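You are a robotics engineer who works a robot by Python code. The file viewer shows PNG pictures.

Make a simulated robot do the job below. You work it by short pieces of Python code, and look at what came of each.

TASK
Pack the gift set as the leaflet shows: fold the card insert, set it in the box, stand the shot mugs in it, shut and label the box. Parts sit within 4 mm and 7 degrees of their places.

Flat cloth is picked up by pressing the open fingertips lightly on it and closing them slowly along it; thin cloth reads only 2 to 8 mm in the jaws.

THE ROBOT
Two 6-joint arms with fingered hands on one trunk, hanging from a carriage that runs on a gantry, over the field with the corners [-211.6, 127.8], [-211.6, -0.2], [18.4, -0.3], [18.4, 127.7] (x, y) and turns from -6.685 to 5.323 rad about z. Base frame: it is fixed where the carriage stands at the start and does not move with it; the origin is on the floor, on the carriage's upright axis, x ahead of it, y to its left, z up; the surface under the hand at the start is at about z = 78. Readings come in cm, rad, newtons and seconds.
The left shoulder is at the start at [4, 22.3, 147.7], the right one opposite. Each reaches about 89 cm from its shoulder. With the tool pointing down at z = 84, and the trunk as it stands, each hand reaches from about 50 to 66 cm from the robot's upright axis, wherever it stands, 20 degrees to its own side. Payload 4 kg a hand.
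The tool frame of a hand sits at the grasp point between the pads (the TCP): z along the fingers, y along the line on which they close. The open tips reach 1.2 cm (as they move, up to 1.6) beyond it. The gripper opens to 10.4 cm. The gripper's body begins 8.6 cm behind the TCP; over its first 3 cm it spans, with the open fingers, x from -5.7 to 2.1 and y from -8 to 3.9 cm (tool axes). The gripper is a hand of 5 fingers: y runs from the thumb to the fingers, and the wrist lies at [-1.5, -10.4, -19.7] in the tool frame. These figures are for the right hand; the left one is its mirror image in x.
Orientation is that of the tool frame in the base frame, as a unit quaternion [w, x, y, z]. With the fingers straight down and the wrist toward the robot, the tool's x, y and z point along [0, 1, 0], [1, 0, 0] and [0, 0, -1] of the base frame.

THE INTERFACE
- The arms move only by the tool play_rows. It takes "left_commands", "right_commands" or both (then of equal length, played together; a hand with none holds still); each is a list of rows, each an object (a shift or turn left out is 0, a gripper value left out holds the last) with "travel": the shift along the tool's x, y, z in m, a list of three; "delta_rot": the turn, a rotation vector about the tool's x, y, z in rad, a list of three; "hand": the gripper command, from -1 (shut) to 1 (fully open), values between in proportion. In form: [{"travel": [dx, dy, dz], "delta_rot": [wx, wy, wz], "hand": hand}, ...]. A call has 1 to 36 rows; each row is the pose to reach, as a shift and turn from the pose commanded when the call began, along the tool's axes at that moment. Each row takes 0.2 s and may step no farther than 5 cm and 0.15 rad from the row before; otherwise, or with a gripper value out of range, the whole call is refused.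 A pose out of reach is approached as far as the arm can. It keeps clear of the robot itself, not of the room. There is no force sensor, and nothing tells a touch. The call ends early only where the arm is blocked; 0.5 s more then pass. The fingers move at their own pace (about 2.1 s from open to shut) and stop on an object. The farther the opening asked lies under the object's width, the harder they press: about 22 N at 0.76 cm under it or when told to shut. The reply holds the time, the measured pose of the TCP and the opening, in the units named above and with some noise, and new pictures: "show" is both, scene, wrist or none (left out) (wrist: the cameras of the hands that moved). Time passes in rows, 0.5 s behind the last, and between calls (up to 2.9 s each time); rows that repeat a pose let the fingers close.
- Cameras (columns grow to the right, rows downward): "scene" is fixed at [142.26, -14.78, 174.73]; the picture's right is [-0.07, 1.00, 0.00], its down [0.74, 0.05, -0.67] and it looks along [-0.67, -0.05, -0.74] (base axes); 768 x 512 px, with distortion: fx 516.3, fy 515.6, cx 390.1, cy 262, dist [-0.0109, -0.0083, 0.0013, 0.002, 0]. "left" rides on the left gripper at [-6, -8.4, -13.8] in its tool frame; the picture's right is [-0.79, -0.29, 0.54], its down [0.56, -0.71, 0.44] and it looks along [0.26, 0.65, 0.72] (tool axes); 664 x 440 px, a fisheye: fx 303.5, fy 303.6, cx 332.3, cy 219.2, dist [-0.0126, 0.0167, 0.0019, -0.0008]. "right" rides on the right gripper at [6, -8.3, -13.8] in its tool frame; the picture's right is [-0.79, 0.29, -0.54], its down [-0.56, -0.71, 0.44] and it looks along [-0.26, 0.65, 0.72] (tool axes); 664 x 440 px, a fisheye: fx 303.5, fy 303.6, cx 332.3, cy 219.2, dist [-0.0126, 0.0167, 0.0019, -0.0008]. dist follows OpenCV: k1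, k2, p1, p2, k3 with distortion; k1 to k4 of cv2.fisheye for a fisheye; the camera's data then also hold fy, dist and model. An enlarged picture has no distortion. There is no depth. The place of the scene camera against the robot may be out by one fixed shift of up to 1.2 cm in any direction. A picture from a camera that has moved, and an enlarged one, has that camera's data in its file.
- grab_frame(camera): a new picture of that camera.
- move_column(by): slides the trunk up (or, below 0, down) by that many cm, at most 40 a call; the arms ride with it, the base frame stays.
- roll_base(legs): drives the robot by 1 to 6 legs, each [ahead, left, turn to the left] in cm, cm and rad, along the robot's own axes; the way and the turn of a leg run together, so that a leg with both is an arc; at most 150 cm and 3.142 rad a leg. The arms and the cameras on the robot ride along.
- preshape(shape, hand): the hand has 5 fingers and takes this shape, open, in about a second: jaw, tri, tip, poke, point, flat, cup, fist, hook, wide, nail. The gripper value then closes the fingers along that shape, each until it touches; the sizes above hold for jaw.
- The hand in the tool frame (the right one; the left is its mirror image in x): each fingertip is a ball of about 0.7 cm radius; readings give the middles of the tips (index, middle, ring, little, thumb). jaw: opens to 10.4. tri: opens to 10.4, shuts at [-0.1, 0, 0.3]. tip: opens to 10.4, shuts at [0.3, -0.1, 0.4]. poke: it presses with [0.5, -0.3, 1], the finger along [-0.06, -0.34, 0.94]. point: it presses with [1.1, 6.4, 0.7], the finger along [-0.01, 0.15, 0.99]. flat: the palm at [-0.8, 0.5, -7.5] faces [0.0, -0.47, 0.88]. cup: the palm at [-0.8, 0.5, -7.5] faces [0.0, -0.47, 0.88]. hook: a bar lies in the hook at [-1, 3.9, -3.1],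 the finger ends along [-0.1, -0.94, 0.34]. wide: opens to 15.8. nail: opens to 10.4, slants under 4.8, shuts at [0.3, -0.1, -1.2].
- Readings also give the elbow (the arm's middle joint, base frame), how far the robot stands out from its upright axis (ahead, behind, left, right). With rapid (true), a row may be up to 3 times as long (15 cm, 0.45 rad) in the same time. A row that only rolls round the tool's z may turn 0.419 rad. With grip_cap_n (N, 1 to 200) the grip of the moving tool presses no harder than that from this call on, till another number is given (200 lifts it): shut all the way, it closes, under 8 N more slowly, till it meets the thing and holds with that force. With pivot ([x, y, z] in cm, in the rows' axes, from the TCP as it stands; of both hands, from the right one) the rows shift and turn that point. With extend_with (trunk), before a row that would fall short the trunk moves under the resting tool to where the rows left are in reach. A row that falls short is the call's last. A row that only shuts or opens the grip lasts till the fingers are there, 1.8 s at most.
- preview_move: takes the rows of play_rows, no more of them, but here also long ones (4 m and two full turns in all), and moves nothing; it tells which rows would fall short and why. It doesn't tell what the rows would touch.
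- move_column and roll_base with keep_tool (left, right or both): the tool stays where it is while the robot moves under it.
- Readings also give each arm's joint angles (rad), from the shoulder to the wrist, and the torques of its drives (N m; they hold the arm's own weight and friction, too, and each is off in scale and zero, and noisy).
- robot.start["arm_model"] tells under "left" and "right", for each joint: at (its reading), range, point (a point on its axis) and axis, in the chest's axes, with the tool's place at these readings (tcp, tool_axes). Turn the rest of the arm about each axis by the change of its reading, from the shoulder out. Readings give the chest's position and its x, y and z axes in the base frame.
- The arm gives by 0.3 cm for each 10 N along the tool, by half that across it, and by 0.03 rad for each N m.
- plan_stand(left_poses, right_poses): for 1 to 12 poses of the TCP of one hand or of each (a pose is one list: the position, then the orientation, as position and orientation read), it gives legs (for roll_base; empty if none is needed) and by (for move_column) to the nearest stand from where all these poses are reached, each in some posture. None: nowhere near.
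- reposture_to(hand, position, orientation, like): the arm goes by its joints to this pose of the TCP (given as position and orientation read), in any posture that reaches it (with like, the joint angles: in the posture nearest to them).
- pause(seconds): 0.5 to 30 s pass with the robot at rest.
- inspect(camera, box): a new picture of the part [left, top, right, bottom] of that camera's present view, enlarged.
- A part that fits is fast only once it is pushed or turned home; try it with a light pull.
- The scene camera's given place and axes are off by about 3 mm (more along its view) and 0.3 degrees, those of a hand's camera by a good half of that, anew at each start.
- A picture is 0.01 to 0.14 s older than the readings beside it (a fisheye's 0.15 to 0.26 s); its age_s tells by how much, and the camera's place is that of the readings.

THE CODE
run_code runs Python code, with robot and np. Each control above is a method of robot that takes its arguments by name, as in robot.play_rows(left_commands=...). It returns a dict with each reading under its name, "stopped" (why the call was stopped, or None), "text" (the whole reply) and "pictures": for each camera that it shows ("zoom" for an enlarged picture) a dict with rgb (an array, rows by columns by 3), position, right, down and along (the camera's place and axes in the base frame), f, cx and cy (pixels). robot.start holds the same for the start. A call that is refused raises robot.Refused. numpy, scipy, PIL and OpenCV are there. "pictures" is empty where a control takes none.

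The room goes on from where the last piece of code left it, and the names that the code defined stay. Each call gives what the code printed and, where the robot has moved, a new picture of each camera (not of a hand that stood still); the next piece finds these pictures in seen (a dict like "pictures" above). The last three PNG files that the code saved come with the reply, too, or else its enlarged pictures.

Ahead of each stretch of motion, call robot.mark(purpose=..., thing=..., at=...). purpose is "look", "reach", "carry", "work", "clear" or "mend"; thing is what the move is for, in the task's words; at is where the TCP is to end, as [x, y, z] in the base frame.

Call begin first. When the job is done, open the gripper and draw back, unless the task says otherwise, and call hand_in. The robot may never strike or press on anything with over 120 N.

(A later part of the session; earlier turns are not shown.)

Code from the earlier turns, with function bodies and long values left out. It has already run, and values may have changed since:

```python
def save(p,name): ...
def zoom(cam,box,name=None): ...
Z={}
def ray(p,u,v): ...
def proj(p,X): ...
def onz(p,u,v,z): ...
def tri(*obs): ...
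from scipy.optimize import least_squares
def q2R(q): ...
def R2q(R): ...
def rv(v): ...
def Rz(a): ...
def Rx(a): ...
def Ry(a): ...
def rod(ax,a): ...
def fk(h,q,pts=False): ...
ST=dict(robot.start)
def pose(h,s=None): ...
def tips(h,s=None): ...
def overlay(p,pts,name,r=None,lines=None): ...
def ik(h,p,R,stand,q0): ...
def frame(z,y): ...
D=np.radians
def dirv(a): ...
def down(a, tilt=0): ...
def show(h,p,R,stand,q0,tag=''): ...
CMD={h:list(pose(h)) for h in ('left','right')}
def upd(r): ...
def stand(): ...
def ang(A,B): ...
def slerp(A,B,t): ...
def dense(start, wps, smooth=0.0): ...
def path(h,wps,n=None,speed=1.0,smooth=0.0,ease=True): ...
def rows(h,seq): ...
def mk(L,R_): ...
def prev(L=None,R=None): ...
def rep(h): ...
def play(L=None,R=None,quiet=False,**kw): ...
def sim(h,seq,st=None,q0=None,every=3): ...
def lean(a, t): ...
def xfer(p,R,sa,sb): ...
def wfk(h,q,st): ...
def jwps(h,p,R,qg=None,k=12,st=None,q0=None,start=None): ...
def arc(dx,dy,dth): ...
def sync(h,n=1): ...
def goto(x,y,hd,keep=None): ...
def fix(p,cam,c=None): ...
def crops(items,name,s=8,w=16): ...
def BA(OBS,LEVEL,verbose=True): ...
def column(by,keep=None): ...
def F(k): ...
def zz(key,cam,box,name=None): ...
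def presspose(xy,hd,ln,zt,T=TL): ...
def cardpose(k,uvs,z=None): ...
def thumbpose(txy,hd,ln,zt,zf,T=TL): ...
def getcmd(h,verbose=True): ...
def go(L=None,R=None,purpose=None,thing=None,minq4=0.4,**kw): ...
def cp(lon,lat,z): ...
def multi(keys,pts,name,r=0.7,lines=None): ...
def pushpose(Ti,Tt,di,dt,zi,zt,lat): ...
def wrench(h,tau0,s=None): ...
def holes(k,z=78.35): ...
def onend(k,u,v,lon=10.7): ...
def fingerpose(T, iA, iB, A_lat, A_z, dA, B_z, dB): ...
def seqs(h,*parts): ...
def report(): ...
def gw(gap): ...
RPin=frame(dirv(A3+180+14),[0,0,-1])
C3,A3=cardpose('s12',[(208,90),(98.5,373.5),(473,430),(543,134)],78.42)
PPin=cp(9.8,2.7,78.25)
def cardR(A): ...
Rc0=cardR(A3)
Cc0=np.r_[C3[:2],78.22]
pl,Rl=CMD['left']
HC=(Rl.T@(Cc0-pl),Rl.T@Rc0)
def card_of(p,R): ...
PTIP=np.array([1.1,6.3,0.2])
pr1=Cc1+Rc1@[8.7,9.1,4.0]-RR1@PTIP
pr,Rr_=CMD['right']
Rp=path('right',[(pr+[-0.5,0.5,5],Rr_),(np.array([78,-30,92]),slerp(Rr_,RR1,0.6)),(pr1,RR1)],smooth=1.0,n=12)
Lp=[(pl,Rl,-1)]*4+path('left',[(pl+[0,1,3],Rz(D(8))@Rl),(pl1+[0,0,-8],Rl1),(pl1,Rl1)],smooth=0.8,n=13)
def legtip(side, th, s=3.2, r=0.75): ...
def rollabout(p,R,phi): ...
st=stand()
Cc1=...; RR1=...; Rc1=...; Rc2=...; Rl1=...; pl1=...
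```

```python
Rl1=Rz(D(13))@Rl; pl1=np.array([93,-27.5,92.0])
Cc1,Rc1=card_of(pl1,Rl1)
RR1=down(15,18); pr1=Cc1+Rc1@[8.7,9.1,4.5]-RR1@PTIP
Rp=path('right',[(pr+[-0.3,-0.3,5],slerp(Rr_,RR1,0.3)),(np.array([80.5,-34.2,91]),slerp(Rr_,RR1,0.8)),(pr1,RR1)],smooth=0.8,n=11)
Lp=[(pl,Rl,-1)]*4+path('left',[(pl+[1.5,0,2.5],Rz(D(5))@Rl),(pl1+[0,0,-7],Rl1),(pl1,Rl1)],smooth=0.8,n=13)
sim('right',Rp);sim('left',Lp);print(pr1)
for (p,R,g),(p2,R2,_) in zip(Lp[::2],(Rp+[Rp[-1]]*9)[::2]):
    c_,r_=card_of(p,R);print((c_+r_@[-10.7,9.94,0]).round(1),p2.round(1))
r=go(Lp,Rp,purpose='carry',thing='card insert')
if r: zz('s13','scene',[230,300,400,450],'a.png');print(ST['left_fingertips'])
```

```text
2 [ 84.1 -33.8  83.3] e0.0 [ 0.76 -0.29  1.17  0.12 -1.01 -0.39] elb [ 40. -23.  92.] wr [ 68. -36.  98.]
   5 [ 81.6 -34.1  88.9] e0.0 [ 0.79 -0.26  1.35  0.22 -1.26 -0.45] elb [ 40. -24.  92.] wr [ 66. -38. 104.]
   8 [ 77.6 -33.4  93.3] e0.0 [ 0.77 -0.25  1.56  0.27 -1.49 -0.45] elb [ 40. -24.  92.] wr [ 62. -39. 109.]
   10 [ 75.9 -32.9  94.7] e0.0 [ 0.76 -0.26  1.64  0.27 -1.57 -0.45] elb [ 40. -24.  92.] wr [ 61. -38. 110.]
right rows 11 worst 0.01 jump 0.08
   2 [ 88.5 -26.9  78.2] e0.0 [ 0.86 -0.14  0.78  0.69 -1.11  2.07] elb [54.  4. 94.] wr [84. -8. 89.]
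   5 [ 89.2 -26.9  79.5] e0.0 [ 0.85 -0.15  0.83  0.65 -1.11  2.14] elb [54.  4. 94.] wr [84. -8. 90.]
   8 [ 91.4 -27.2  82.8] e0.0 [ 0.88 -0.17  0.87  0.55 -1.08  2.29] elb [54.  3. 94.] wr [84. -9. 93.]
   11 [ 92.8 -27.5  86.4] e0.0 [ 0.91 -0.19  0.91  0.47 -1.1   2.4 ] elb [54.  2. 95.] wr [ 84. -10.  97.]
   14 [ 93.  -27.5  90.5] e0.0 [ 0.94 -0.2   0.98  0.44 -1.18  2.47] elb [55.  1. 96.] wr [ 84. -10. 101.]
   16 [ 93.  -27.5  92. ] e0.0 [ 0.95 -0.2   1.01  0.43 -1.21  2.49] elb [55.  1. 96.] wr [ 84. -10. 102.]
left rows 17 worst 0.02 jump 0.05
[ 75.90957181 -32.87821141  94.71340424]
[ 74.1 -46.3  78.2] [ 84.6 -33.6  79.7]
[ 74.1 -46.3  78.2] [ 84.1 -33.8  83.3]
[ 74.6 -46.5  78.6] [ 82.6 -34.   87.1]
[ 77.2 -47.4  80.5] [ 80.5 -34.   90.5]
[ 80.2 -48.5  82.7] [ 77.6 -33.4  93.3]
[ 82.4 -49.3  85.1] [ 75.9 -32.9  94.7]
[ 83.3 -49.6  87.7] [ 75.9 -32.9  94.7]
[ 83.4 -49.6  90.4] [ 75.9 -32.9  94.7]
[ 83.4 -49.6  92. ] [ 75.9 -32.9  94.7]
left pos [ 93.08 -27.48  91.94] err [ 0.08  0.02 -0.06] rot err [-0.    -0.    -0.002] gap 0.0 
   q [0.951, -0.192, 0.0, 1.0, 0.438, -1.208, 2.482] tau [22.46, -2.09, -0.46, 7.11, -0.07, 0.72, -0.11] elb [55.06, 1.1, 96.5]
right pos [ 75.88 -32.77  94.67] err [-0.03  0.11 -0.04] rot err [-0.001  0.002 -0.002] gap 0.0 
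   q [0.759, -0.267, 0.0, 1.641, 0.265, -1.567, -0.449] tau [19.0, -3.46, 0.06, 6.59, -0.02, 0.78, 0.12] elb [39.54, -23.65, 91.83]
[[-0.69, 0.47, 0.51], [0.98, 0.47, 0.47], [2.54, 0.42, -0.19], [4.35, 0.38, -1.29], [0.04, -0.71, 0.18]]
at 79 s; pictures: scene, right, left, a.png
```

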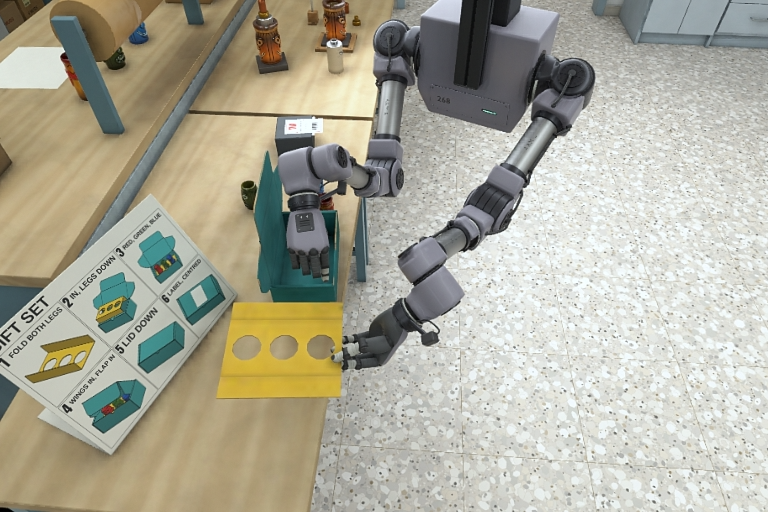

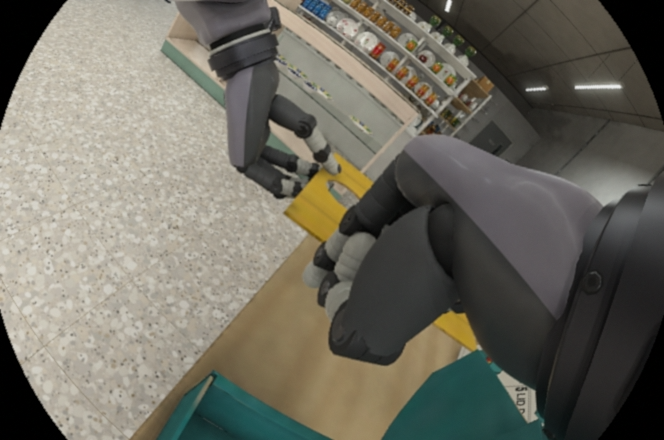

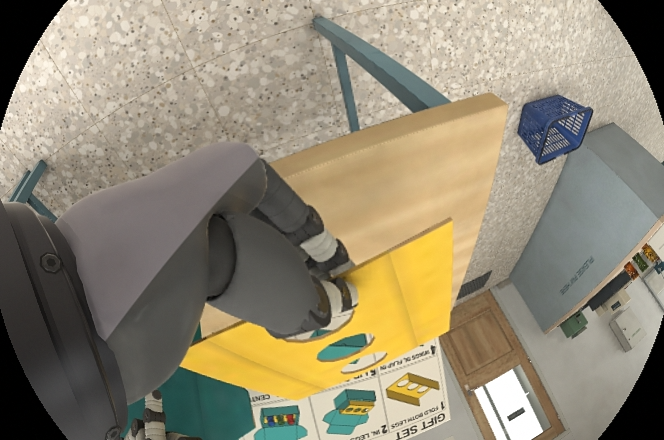

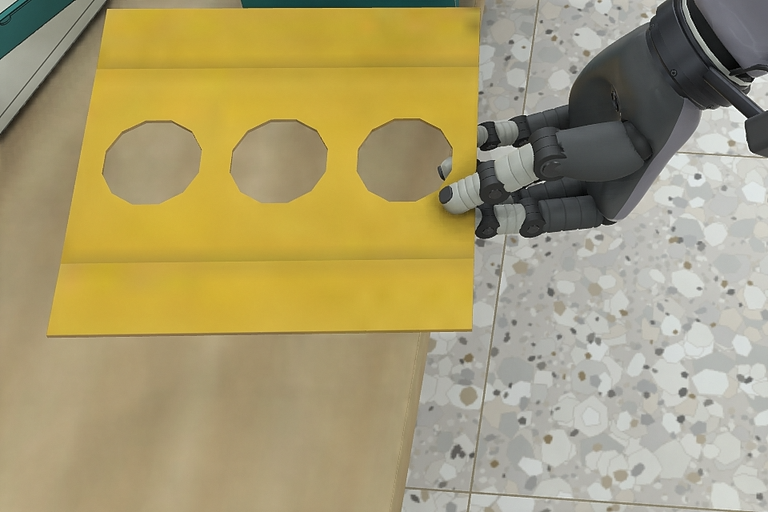

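```python
robot.mark(purpose='reach',thing='card insert',at=pr1.round(1).tolist())
r=upd(robot.preshape(shape='point',hand='right'));print(ST['right_fingertips'])
zz('l9','left',[360,195,480,360],'a.png');zz('r9','right',[260,130,380,250],'b.png');zz('s13','scene',[205,285,365,410],'c.png');
```

```text
[[1.07, 6.21, 0.2], [-0.94, -0.77, -5.15], [-2.64, -1.14, -5.68], [-4.26, -1.01, -6.02], [2.01, 3.38, -2.71]]
at 80 s; pictures: scene, a.png, b.png, c.png
```

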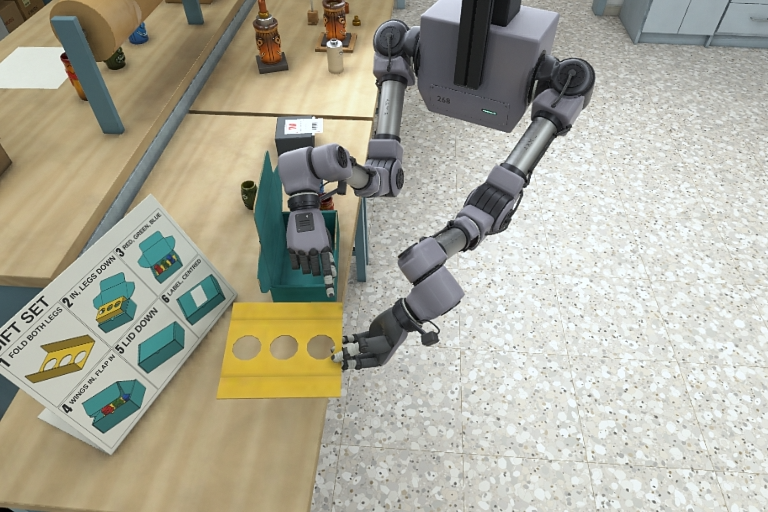

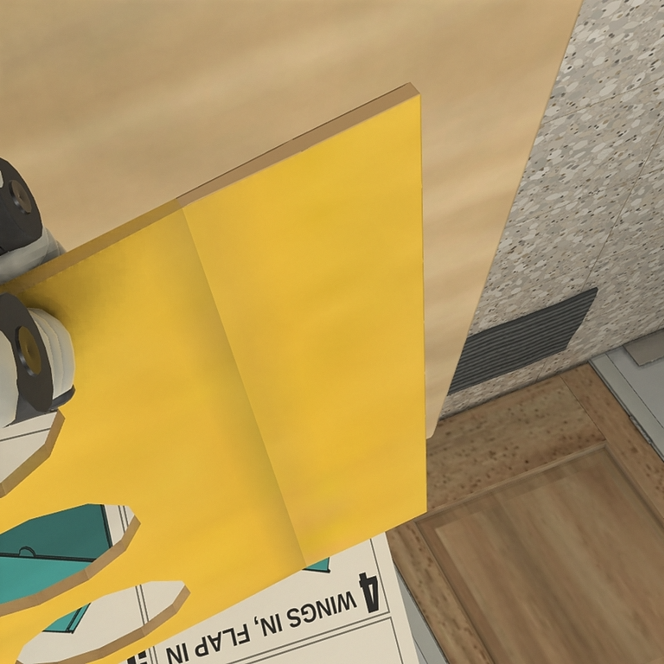

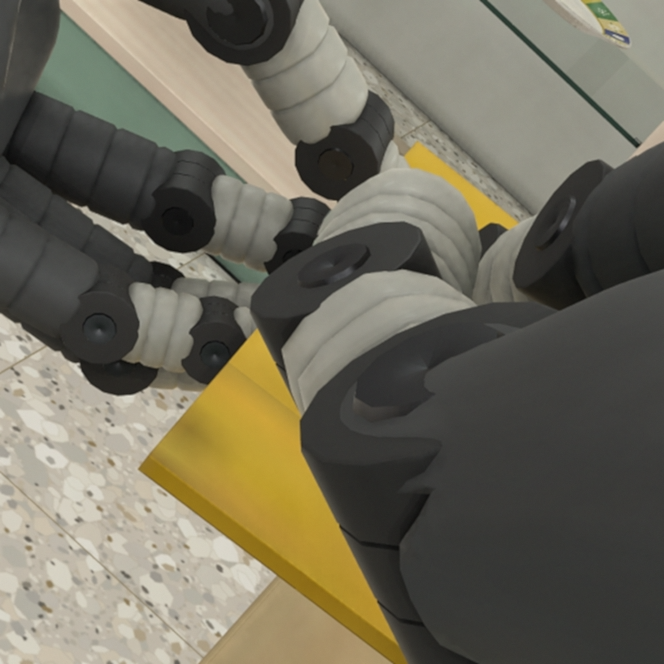

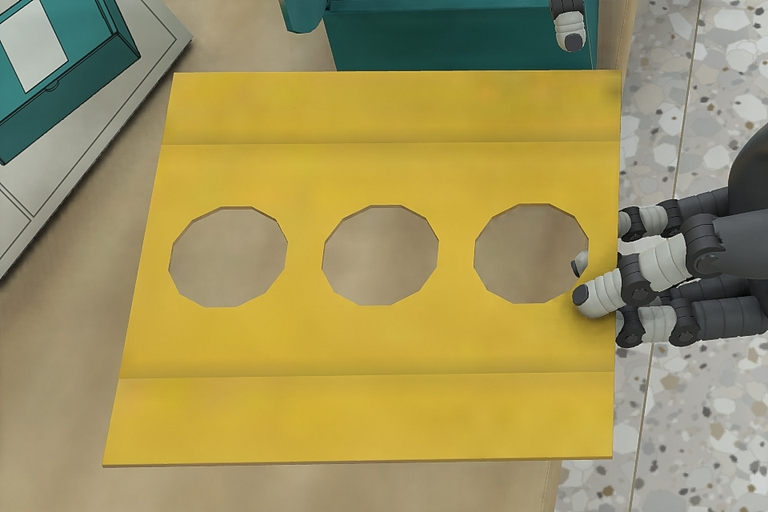

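```python
HW,LW,HL,TH=5.97,3.97,10.7,0.115
def cpt(name,a,top=1):
    # name: side n/f, kind c(rease)/o(uter), end F/B ; holes h-1,h0,h1 ; a=(near,far) deg downward
    if name[0]=='h': return np.array([6.81*int(name[1:]),0,TH*top])
    sd=1 if name[0]=='n' else -1; t=D(a[0] if sd>0 else a[1]); x=HL if name[2]=='F' else -HL
    if name[1]=='c': return np.array([x,sd*HW,TH*top])
    return np.array([x,sd*(HW+LW*np.cos(t)+TH*top*np.sin(t)),-LW*np.sin(t)+TH*top*np.cos(t)])
def fitcard(obs,c0,R0,a0=(0,0),sp=2.0,sr=0.3,sa=60):
    def f(x):
        R=R0@rv(x[3:6]);r=[]
        for o in obs:
            k,n,u,v=o[:4]; top=o[4] if len(o)>4 else 1
            r+=list((proj(F(k),c0+x[:3]+R@cpt(n,x[6:],top))-[u,v])/ (Z[k]['f']/np.linalg.norm(Z[k]['position']-c0)*0.06))
        return np.r_[r,x[:3]/sp,x[3:6]/sr,(x[6:]-a0)/sa]
    s=least_squares(f,np.r_[np.zeros(6),a0]);x=s.x;R=R0@rv(x[3:6])
    print('centre',(c0+x[:3]).round(2),'d',x[:3].round(2),'rot',np.degrees(x[3:6]).round(1),'folds',x[6:].round(1),'res',np.abs(s.fun[:-8]).max().round(1))
    return c0+x[:3],R,x[6:]
def cardlines(c,R,a):
    L=[[c+R@cpt(n,a) for n in seq] for seq in(['noF','ncF','fcF','foF','foB','fcB','ncB','noB','noF'],['ncF','ncB'],['fcF','fcB'])]
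    return L+[[c+R@np.array([l+2.63*np.cos(t),2.63*np.sin(t),TH]) for t in np.linspace(0,2*np.pi,25)] for l in(-6.81,0,6.81)]
Cc,Rc,fa=fitcard([('s13','noB',174,72),('s13','noF',621,70),('s13','ncB',162,145),('s13','ncF',619.5,141),('s13','fcB',119,379),('s13','fcF',614,372),('s13','foB',103,464.5),('s13','foF',611.5,457),
 ('l9','foF',420,96),('l9','fcF',184,206),('l9','foB',427,513),('l9','fcB',305,568),('r9','noF',150,456)],Cc1,Rc1)
HC=(CMD['left'][1].T@(Cc-CMD['left'][0]),CMD['left'][1].T@Rc)
```

```text
centre [ 91.57 -37.61  92.59] d [-0.14 -0.03  0.62] rot [ 3.8  2.1 -1.9] folds [-2.7 -2.5] res 1.2
at 80 s; pictures: none, as the robot has not moved
```

```python
PTIP=np.array([1.07,6.25,0.2])
def tipose(c,R,side,th,RR,lon=9.0,s=3.2,r=0.75): return (c+R@np.r_[lon,legtip(side,th,s,r)]-RR@PTIP,RR,1.0)
W=[tipose(Cc,Rc,1,-20,RR1)]+[tipose(Cc,Rc,1,t,RR1) for t in(0,15,30,45)]
tR2=np.array(ST['right_joint torques']);tL2=np.array(ST['left_joint torques'])
r=go(None,path('right',W,n=9),purpose='work',thing='card insert')
print(wrench('right',tR2),wrench('left',tL2),ST['right_fingertips'],ST['left_fingertips'])
zz('s14','scene',[205,285,365,410],'a.png');
```

```text
right pos [ 76.39 -32.11  89.45] err [0.12 0.15 0.09] rot err [ 0.002 -0.004 -0.   ] gap 9.62 
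   q [0.67, -0.274, 0.0, 1.604, 0.267, -1.45, -0.504] tau [16.69, -3.48, 0.07, 5.45, -0.04, 0.48, 0.06] elb [37.8, -22.51, 89.96]
[ 0.17  0.46 -3.3  -0.01 -0.05  0.01] [-2.38 -0.32  2.97 -0.12  0.19  0.22] [[1.06, 6.3, -0.12], [-0.99, -0.7, -5.74], [-2.62, -0.97, -6.32], [-4.14, -1.16, -6.7], [1.77, 3.04, -2.68]] [[-0.66, 0.25, 0.44], [0.95, 0.61, 0.39], [2.61, 0.75, -0.05], [4.46, 0.83, -1.21], [0.06, -0.8, 0.29]]
at 83 s; pictures: scene, right, left, a.png
```

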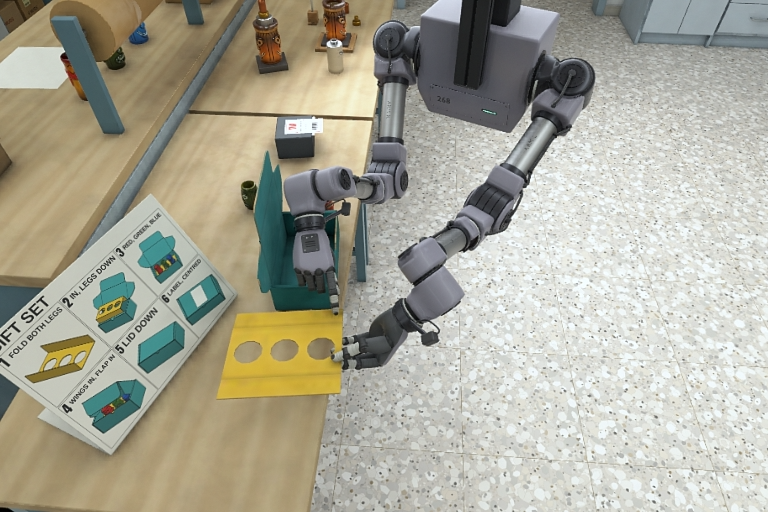

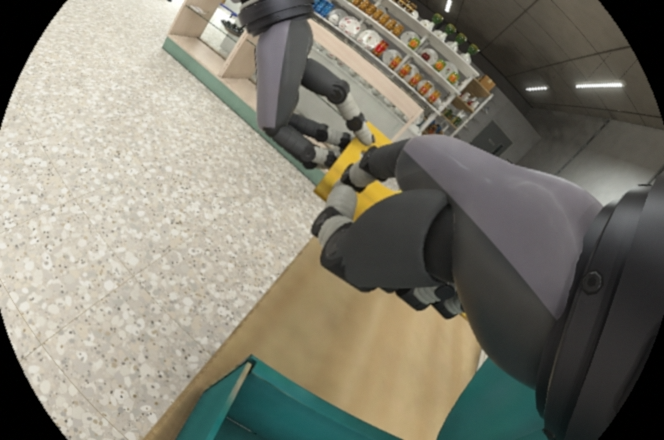

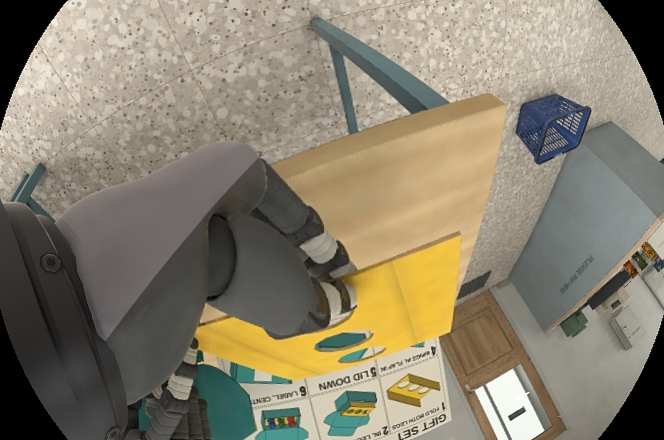

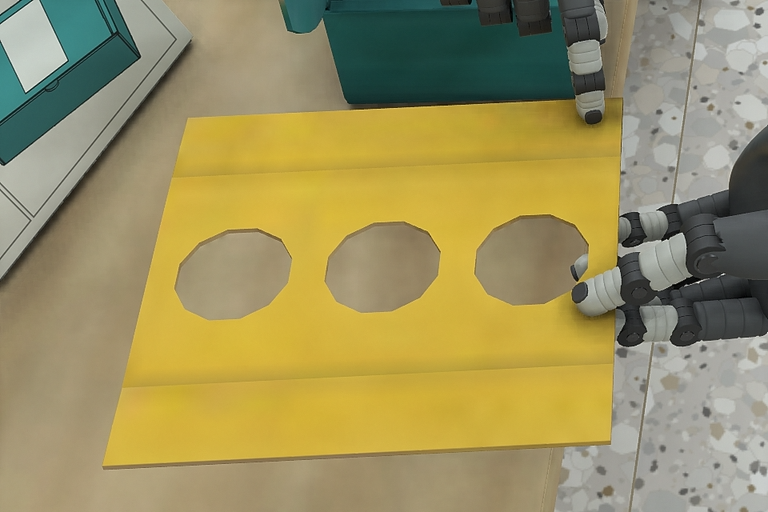

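```python
zz('l9','left',[360,205,480,360],'a.png');zz('r9','right',[290,110,410,230],'b.png');zz('l9b','left',[150,300,260,410],'c.png')
Cc2,Rc2,fa=fitcard([('s14','noB',188,118),('s14','noF',622,98),('s14','ncB',173,178),('s14','ncF',620.5,155),('s14','fcB',122,388),('s14','fcF',613,364),('s14','foB',103,466),('s14','foF',610,440.5)],Cc,Rc)
```

```text
centre [ 91.55 -37.64  91.6 ] d [-0.01 -0.03 -0.99] rot [-9.2 -3.6  0.2] folds [ 3.2 -1.5] res 0.6
at 83 s; pictures: a.png, b.png, c.png
```

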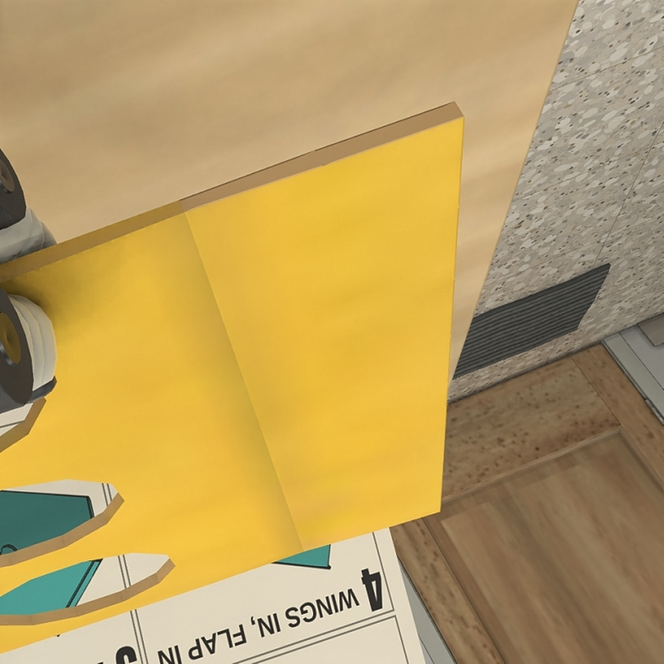

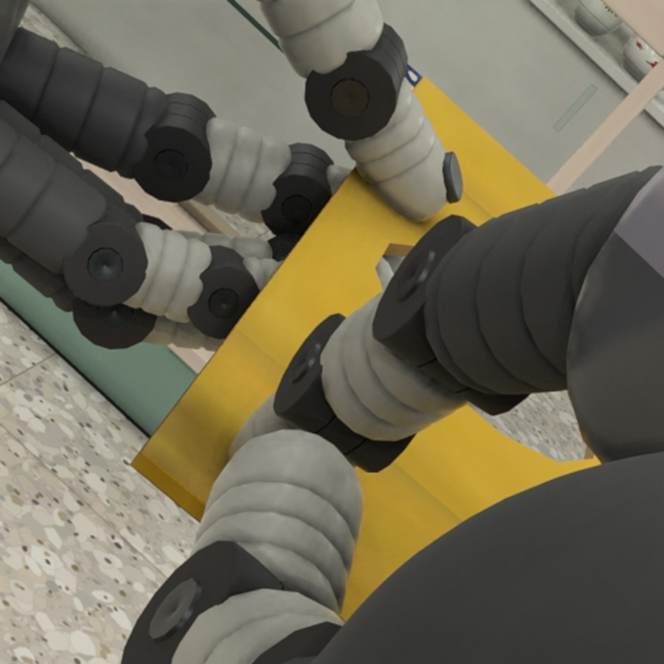

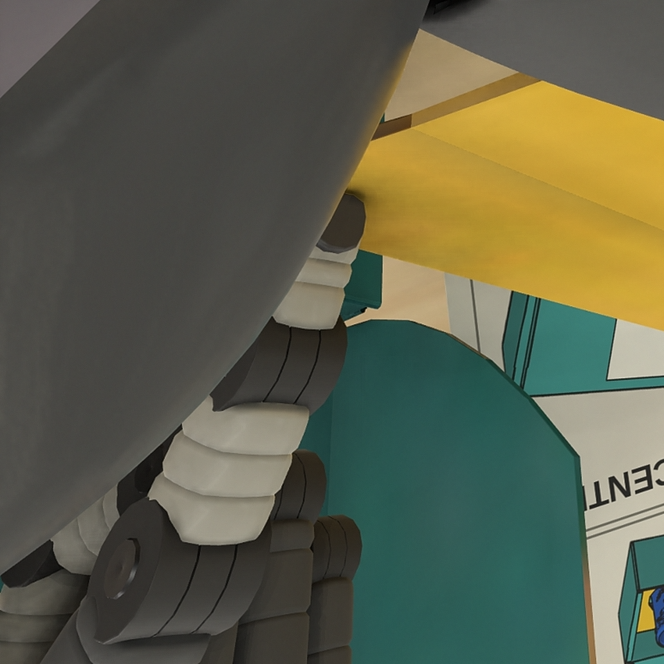

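```python
PTIP=np.array([1.07,6.3,-0.05])
print(Rc2.T@(tips('right')[0]-Cc2))
W=[tipose(Cc2,Rc2,1,t,RR1,s=3.1) for t in(12,24,36)]
r=go(None,path('right',W,n=5),purpose='work',thing='card insert')
print(wrench('right',tR2),wrench('left',tL2),ST['right_fingertips'],ST['left_fingertips'])
zz('s14','scene',[205,285,365,410],'a.png');zz('r9','right',[290,110,410,230],'b.png');
```

```text
[9.13118036 8.70116769 0.53395266]
right pos [ 76.27 -32.27  88.04] err [-0.05 -0.05  0.26] rot err [ 0.004 -0.012 -0.004] gap 0.01 
   q [0.644, -0.271, 0.0, 1.597, 0.276, -1.414, -0.518] tau [14.61, -4.66, 0.01, 4.7, 0.11, 0.21, 0.0] elb [37.42, -22.38, 89.17]
[ 0.3   2.4  -5.68 -0.11 -0.17 -0.03] [-4.38 -1.54  5.34 -0.17  0.49  0.28] [[1.19, 6.44, 0.14], [-0.99, -0.7, -5.74], [-2.62, -0.97, -6.32], [-4.14, -1.16, -6.7], [1.77, 3.04, -2.68]] [[-0.58, 0.18, 0.37], [0.95, 0.61, 0.39], [2.71, 0.85, 0.04], [4.49, 1.01, -1.13], [0.12, -0.91, 0.29]]
at 84 s; pictures: scene, right, left, a.png, b.png
```

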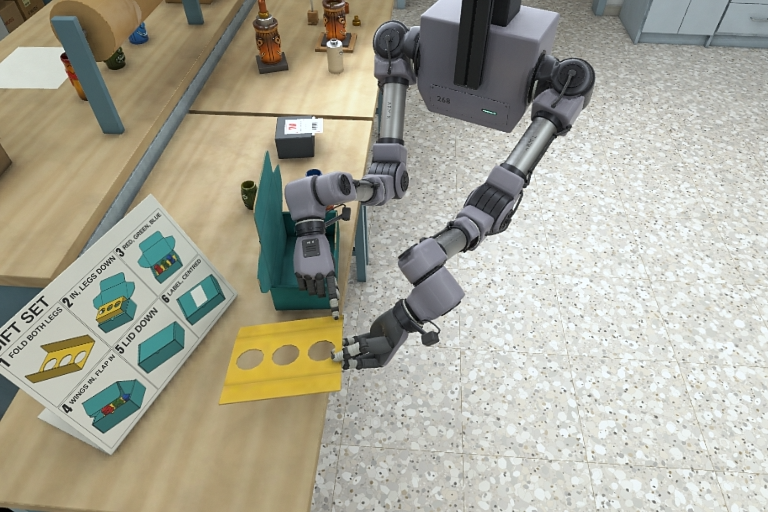

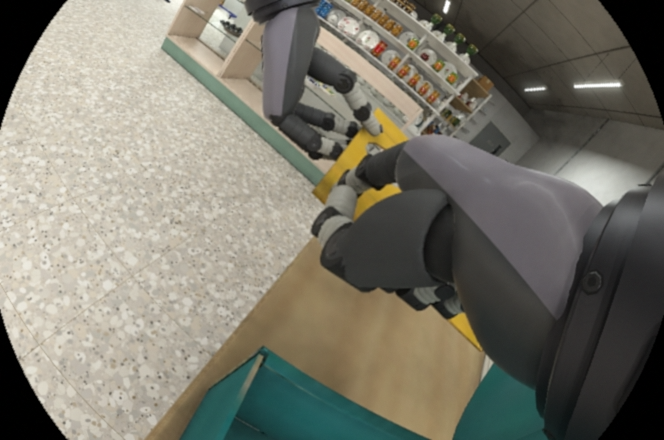

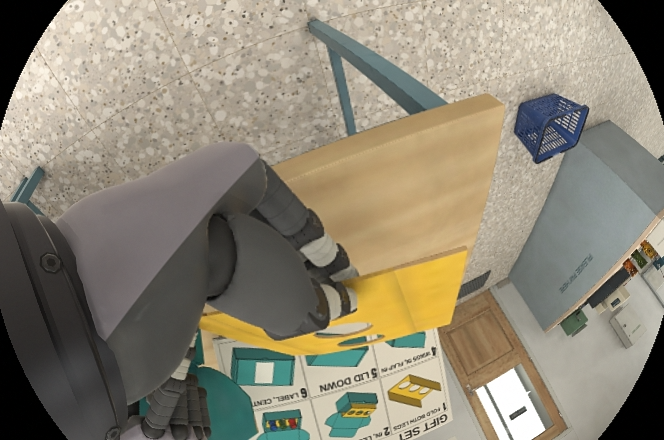

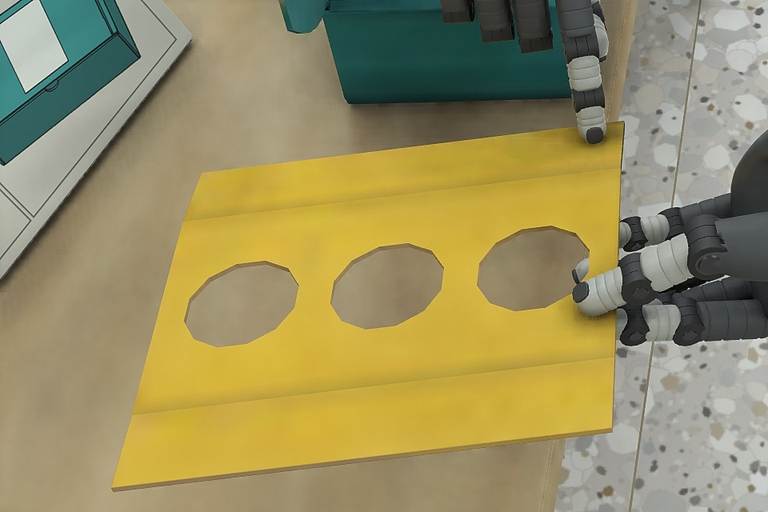

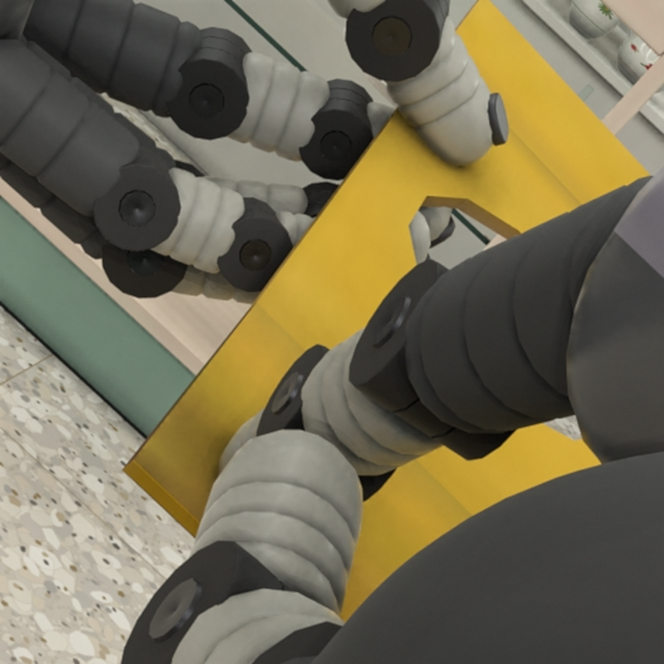

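```python
zz('l9','left',[380,225,480,345],'a.png')
Cc3,Rc3,fa=fitcard([('s14','noB',201.5,172.5),('s14','noF',624,121),('s14','ncB',184,220),('s14','ncF',622,167),('s14','fcB',131.5,415),('s14','fcF',613.5,357),('s14','foB',111.5,488),('s14','foF',612,428.5),('r9','noF',134,457),('r9','foF',481,2)],Cc2,Rc2)
print(Rc3.T@(tips('right')[0]-Cc3))
multi(['r9','s14'],[],'b.png',lines=cardlines(Cc3,Rc3,fa))
```

```text
centre [ 91.81 -37.62  90.37] d [ 0.25  0.02 -1.23] rot [-5.8 -5.1  1. ] folds [ 7.3 -0.8] res 4.1
[9.29878853 8.75093454 0.29890555]
at 84 s; pictures: a.png, t.png, b.png
```

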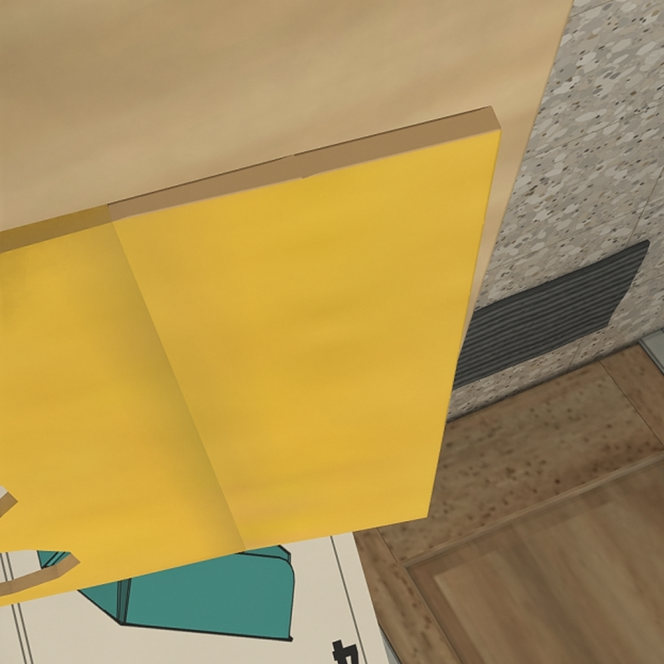

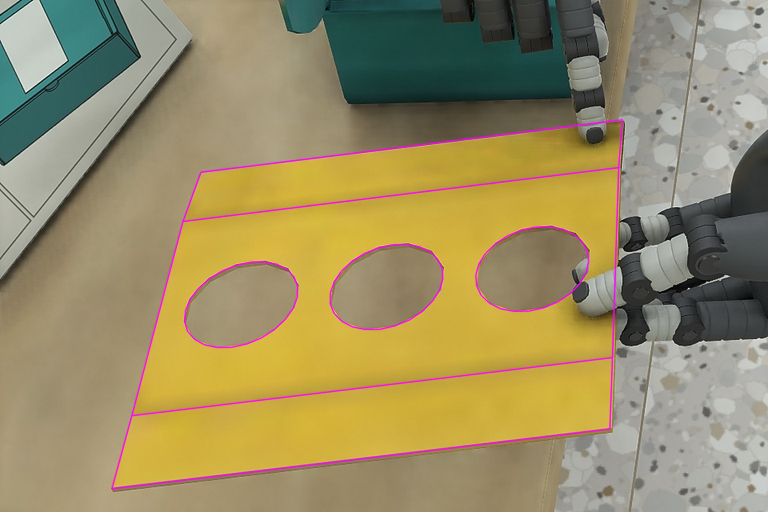

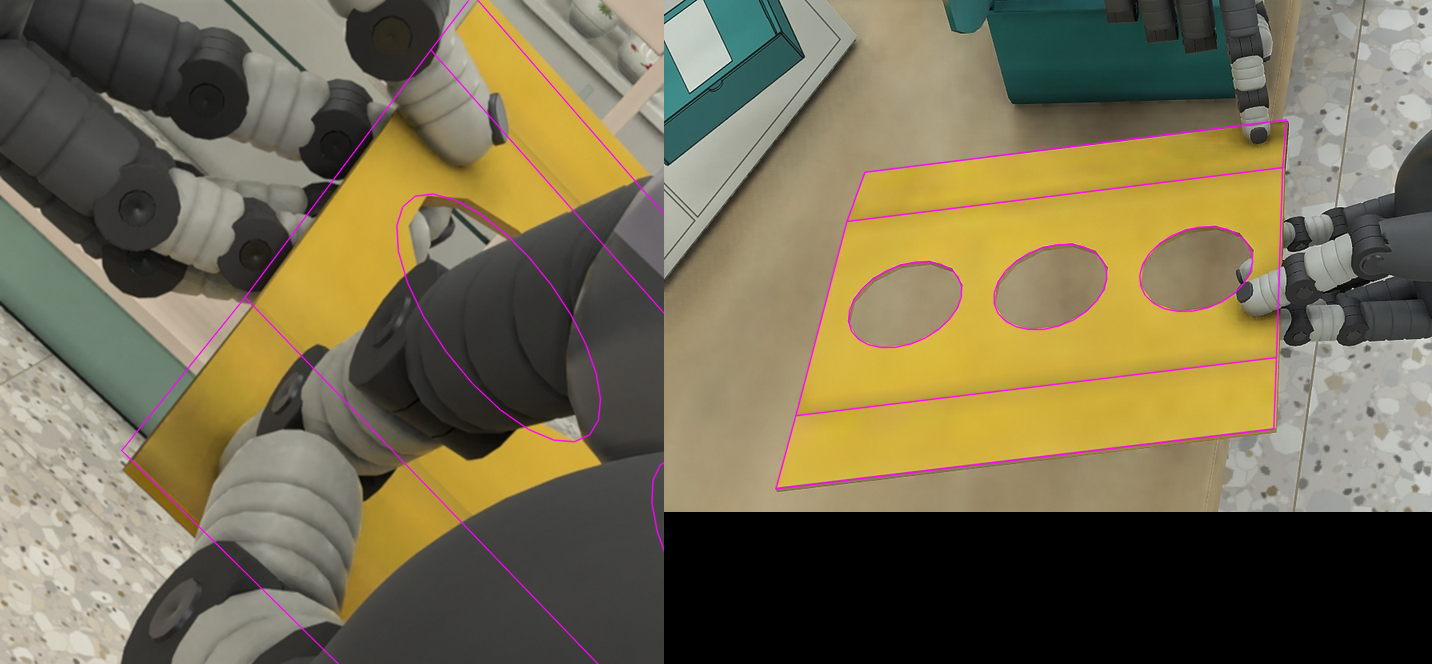

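```python
pr,Rr_=CMD['right']
Rp=path('right',[(pr+[-0.8,0,3],Rr_),(pr+[0.5,-1,8.5],slerp(Rr_,down(8,20),1))],n=6)
r=go(None,Rp,purpose='mend',thing='card insert')
r=upd(robot.preshape(shape='poke',hand='right'));print(ST['left_fingertips'])
zz('s15','scene',[205,285,365,410],'a.png');zz('l9','left',[360,205,480,360],'b.png');
```

```text
right pos [ 76.94 -33.16  96.13] err [ 0.12  0.06 -0.15] rot err [0.006 0.002 0.004] gap 0.01 
   q [0.764, -0.307, 0.0, 1.644, 0.152, -1.506, -0.377] tau [18.36, -4.14, -0.01, 6.44, -0.1, 0.94, 0.07] elb [39.78, -22.32, 92.09]
[[-0.51, 0.62, 0.53], [0.98, 0.52, 0.42], [2.59, 0.49, -0.2], [4.48, 0.45, -1.28], [-0.16, -0.59, 0.19]]
at 87 s; pictures: scene, right, left, a.png, b.png
```

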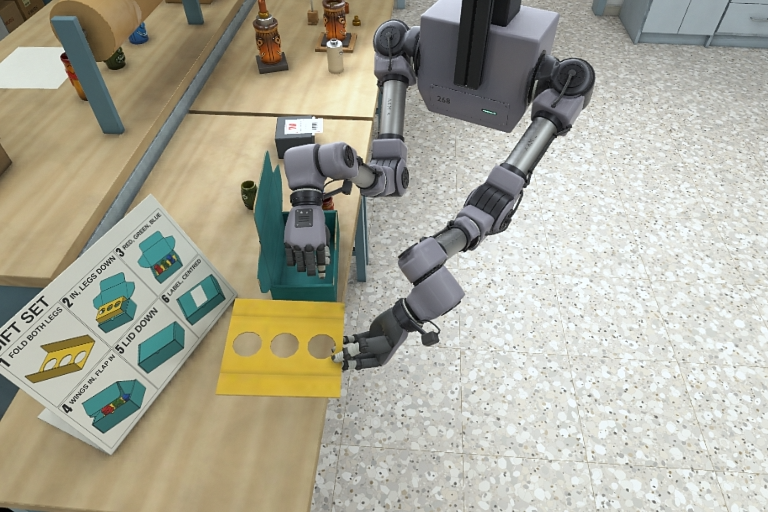

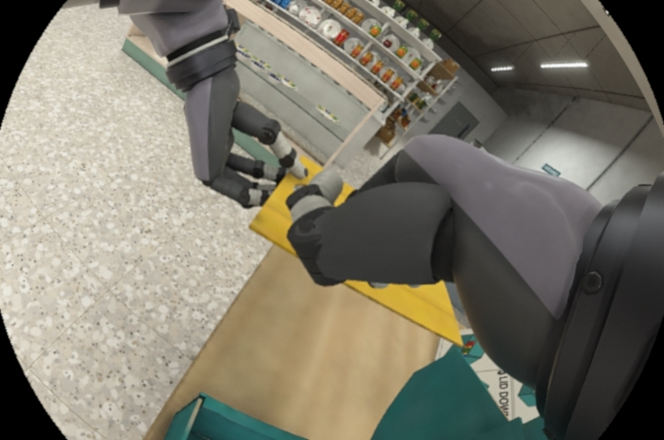

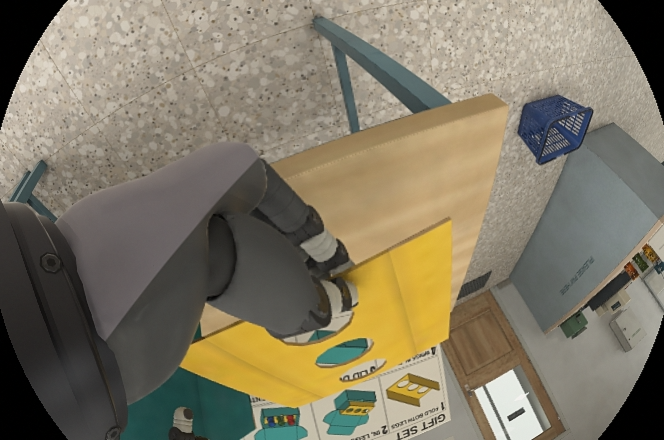

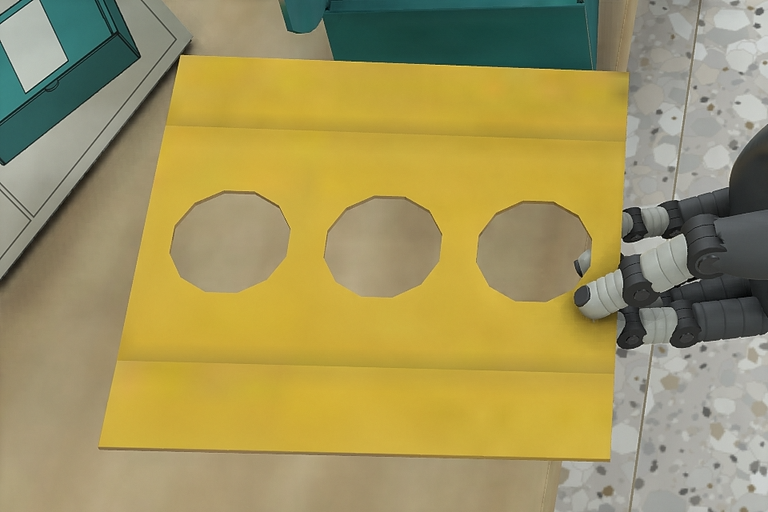

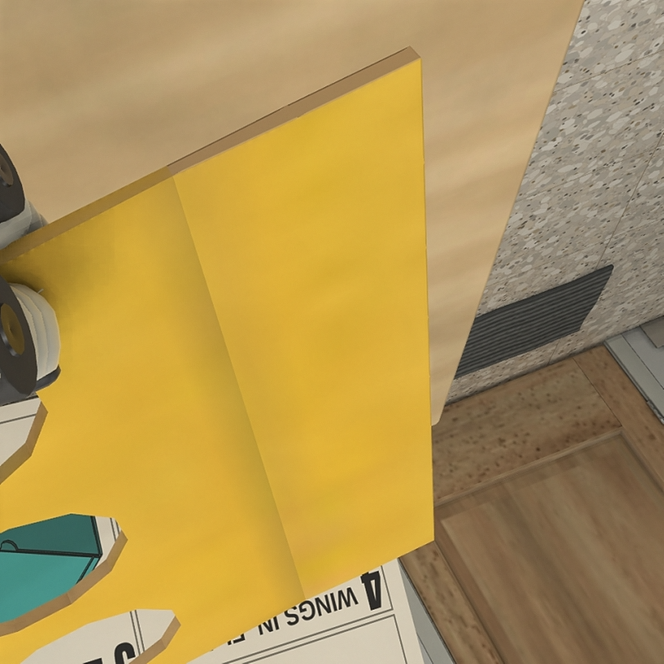

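```python
Cc,Rc,fa=fitcard([('s15','noB',180,55),('s15','noF',629,72),('s15','ncB',165.5,125),('s15','ncF',625,141),('s15','fcB',117,361),('s15','fcF',614.5,373),('s15','foB',99,447),('s15','foF',609.5,459),
 ('l9','foF',421,58),('l9','fcF',173,177),('l9','foB',434,541),('l9','fcB',305,601)],Cc1,Rc1)
HC=(CMD['left'][1].T@(Cc-CMD['left'][0]),CMD['left'][1].T@Rc)
def hand_for(c,R): 
    Rh=R@HC[1].T; return c-Rh@HC[0],Rh
A3=96.0;C3=np.array([85.2,-35.6,78.22])
Pd=hand_for(C3,cardR(A3))
Pm=hand_for(C3+[3.5,-0.5,6],cardR(A3+2))
Lp=path('left',[Pm,hand_for(C3+[0,0,2],cardR(A3)),Pd],smooth=0.7,speed=0.7)
for p,R,g in Lp[::2]:
    c_,r_=card_of(p,R);print((c_+r_@[-10.7,9.94,0]).round(1),(c_+r_@[10.7,9.94,0]).round(1))
RH=down(3,20); Tp=np.array([0.53,0.02,0.37]); ph=cp(3.41,0,78.9)-RH@Tp
n=len(Lp)
Rp=[(*CMD['right'],1)]*(n-4)+path('right',[(ph+[-2,0,8],RH),(ph+[0,0,2.5],RH),(ph+[0,0,0.6],RH),(ph+[0,0,-0.3],RH)],smooth=0.5,n=9)
sim('left',Lp);sim('right',Rp)
r=go(Lp,Rp,purpose='carry',thing='card insert')
if r: report();zz('s16','scene',[240,290,400,430],'a.png');
```

```text
centre [ 91.3  -37.49  93.01] d [-0.41  0.09  1.04] rot [ 4.1  4.6 -3.1] folds [ 0.7 -1.5] res 1.1
[ 82.1 -48.9  93.5] [ 80.1 -27.6  91.9]
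[ 81.1 -48.4  88.2] [ 78.5 -27.2  87.5]
[ 78.9 -47.8  82.9] [ 76.2 -26.6  82.9]
[ 76.4 -47.3  79.1] [ 74.2 -26.   79.1]
   2 [ 91.1 -26.6  87.2] e0.0 [ 0.82 -0.23  1.1   0.32 -1.17  2.47] elb [52.  1. 93.] wr [ 81. -10.  98.]
   5 [ 87.5 -25.6  80.7] e0.0 [ 0.65 -0.27  1.19  0.26 -1.12  2.4 ] elb [48.  2. 89.] wr [78. -9. 92.]
   7 [ 86.7 -25.5  78.2] e0.0 [ 0.62 -0.26  1.17  0.28 -1.07  2.37] elb [47.  2. 88.] wr [77. -9. 90.]
left rows 8 worst 0.02 jump 0.06
   2 [ 76.8 -33.2  96.3] e0.0 [ 0.76 -0.31  1.65  0.15 -1.51 -0.38] elb [ 40. -22.  92.] wr [ 61. -37. 111.]
   5 [ 78.5 -33.1  93.8] e0.0 [ 0.75 -0.32  1.57  0.12 -1.41 -0.38] elb [ 40. -22.  92.] wr [ 62. -36. 109.]
   8 [ 82.8 -32.8  86.8] e0.0 [ 0.74 -0.33  1.31  0.07 -1.12 -0.36] elb [ 40. -21.  92.] wr [ 66. -35. 102.]
   11 [ 84.7 -32.7  79.7] e0.0 [ 0.74 -0.3   1.08  0.11 -0.89 -0.39] elb [ 40. -22.  91.] wr [ 68. -35.  95.]
   12 [ 84.7 -32.7  78.9] e0.0 [ 0.73 -0.3   1.06  0.11 -0.87 -0.4 ] elb [ 39. -22.  91.] wr [ 68. -35.  94.]
right rows 13 worst 0.01 jump 0.10
left pos [ 86.75 -25.56  78.18] err [ 0.   -0.03 -0.01] rot err [-0.004  0.002 -0.   ] gap 0.0 
   q [0.621, -0.257, 0.0, 1.166, 0.29, -1.073, 2.367] tau [18.84, -4.18, -0.56, 7.36, -0.23, 0.68, -0.13] elb [47.46, 2.51, 88.39]
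right pos [ 84.83 -32.66  79.23] err [0.1  0.09 0.29] rot err [-0.003 -0.004 -0.001] gap 0.01 
   q [0.737, -0.305, 0.0, 1.063, 0.106, -0.869, -0.396] tau [16.72, -3.96, 0.1, 5.94, -0.57, 0.21, 0.01] elb [39.26, -22.31, 91.44]
[ 5.35 -5.11 -2.62  0.14 -0.32  0.32] [ 0.83  0.45 -4.36 -0.11 -0.02  0.  ]
lat [ 3.27  1.82  0.1  -2.03  2.65] lon [9.59 9.18 9.29 9.77 9.56] z [77.66 77.56 77.48 77.42 78.92] [[-0.54, 0.54, 0.45], [0.98, 0.52, 0.42], [2.59, 0.49, -0.2], [4.48, 0.45, -1.28], [-0.04, -0.75, 0.23]] holder [ 83.83 -32.2   78.91] [0.51, -1.02, -0.04]
at 91 s; pictures: scene, right, left, a.png
```

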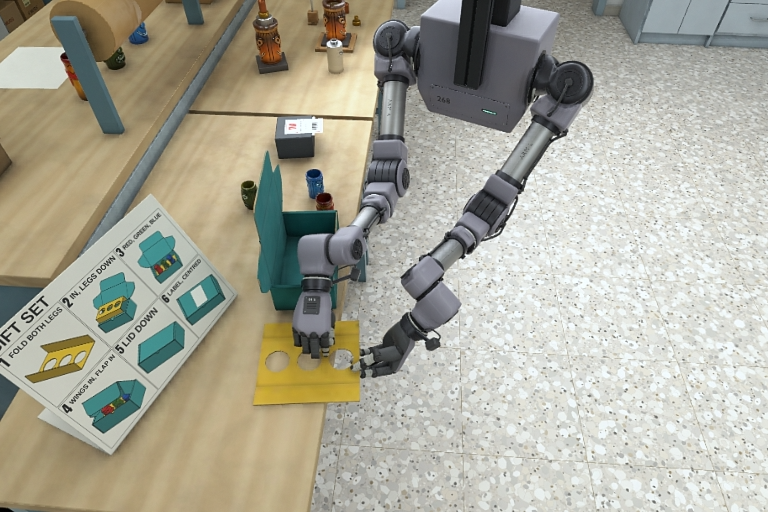

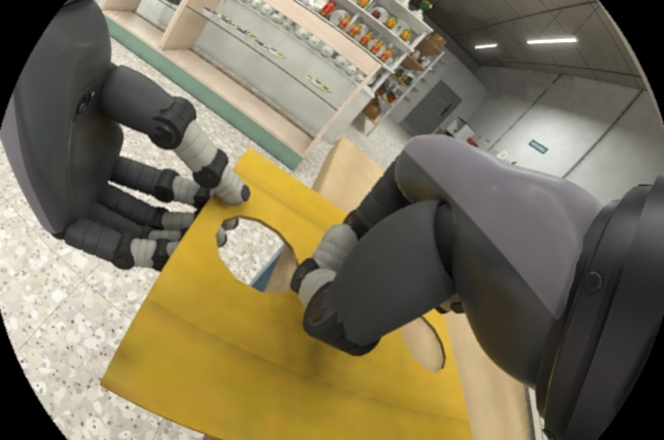

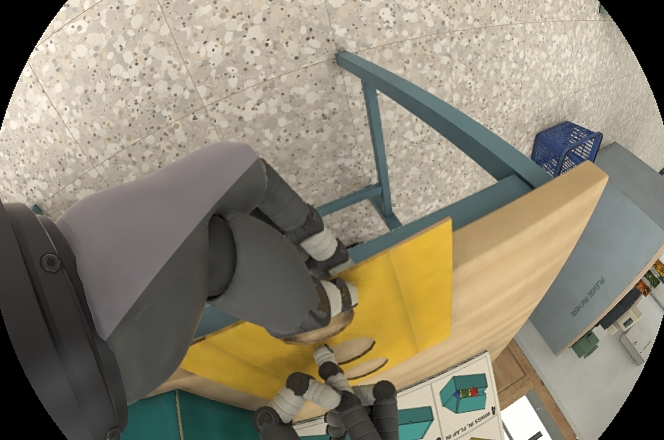

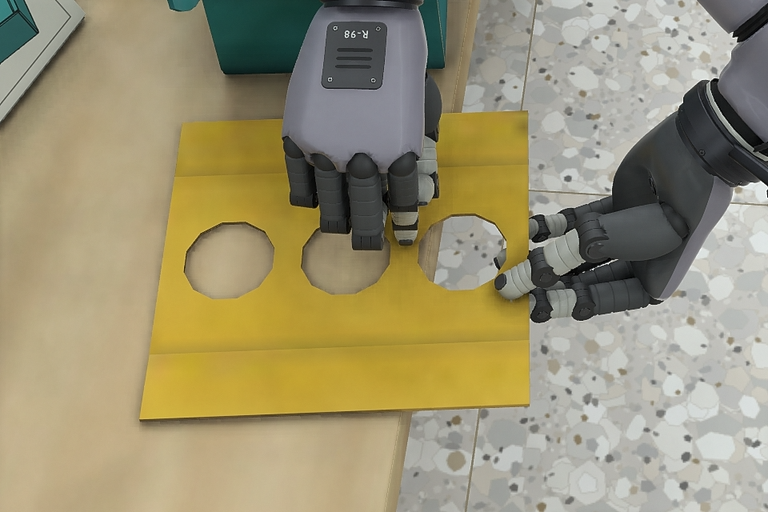

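```python
C3,A3=cardpose('s16',[(182,123),(139.5,419),(529,404.5),(527,111)],78.42);print(C3,A3)
print(ST['right_fingertips'])
pr,Rr_=CMD['right']
r=go(None,path('right',[(pr+[0.3,0,1.0],Rr_)],n=2),purpose='mend',thing='card insert')
print(ST['right_fingertips'],tips('right')[0],cp(3.41,0,79))
```

```text
[[ 76.79 -47.32  78.42]
 [ 96.44 -45.05  78.42]
 [ 94.05 -23.81  78.42]
 [ 74.34 -26.1   78.42]]
[ 85.40506051 -35.56832242  78.42      ] 96.51715787263758
[[0.51, -1.02, -0.04], [-1.02, -0.33, -4.68], [-2.57, -0.74, -5.47], [-4.22, -1.08, -6.29], [1.36, -0.2, -3.67]]
right pos [ 85.01 -32.67  79.95] err [-0.02  0.08  0.01] rot err [-0.003 -0.001  0.   ] gap 0.01 
   q [0.754, -0.307, 0.0, 1.054, 0.101, -0.88, -0.389] tau [20.46, -4.84, 0.05, 7.86, -0.52, 0.84, 0.16] elb [39.71, -22.45, 91.8]
[[0.46, 0.01, 0.34], [-1.02, -0.33, -4.68], [-2.57, -0.74, -5.47], [-4.22, -1.08, -6.29], [0.54, -0.31, -4.12]] [ 85.11157225 -32.20514807  79.63235907] [ 85.01802297 -32.18035815  79.        ]
at 91 s; pictures: scene, right
```

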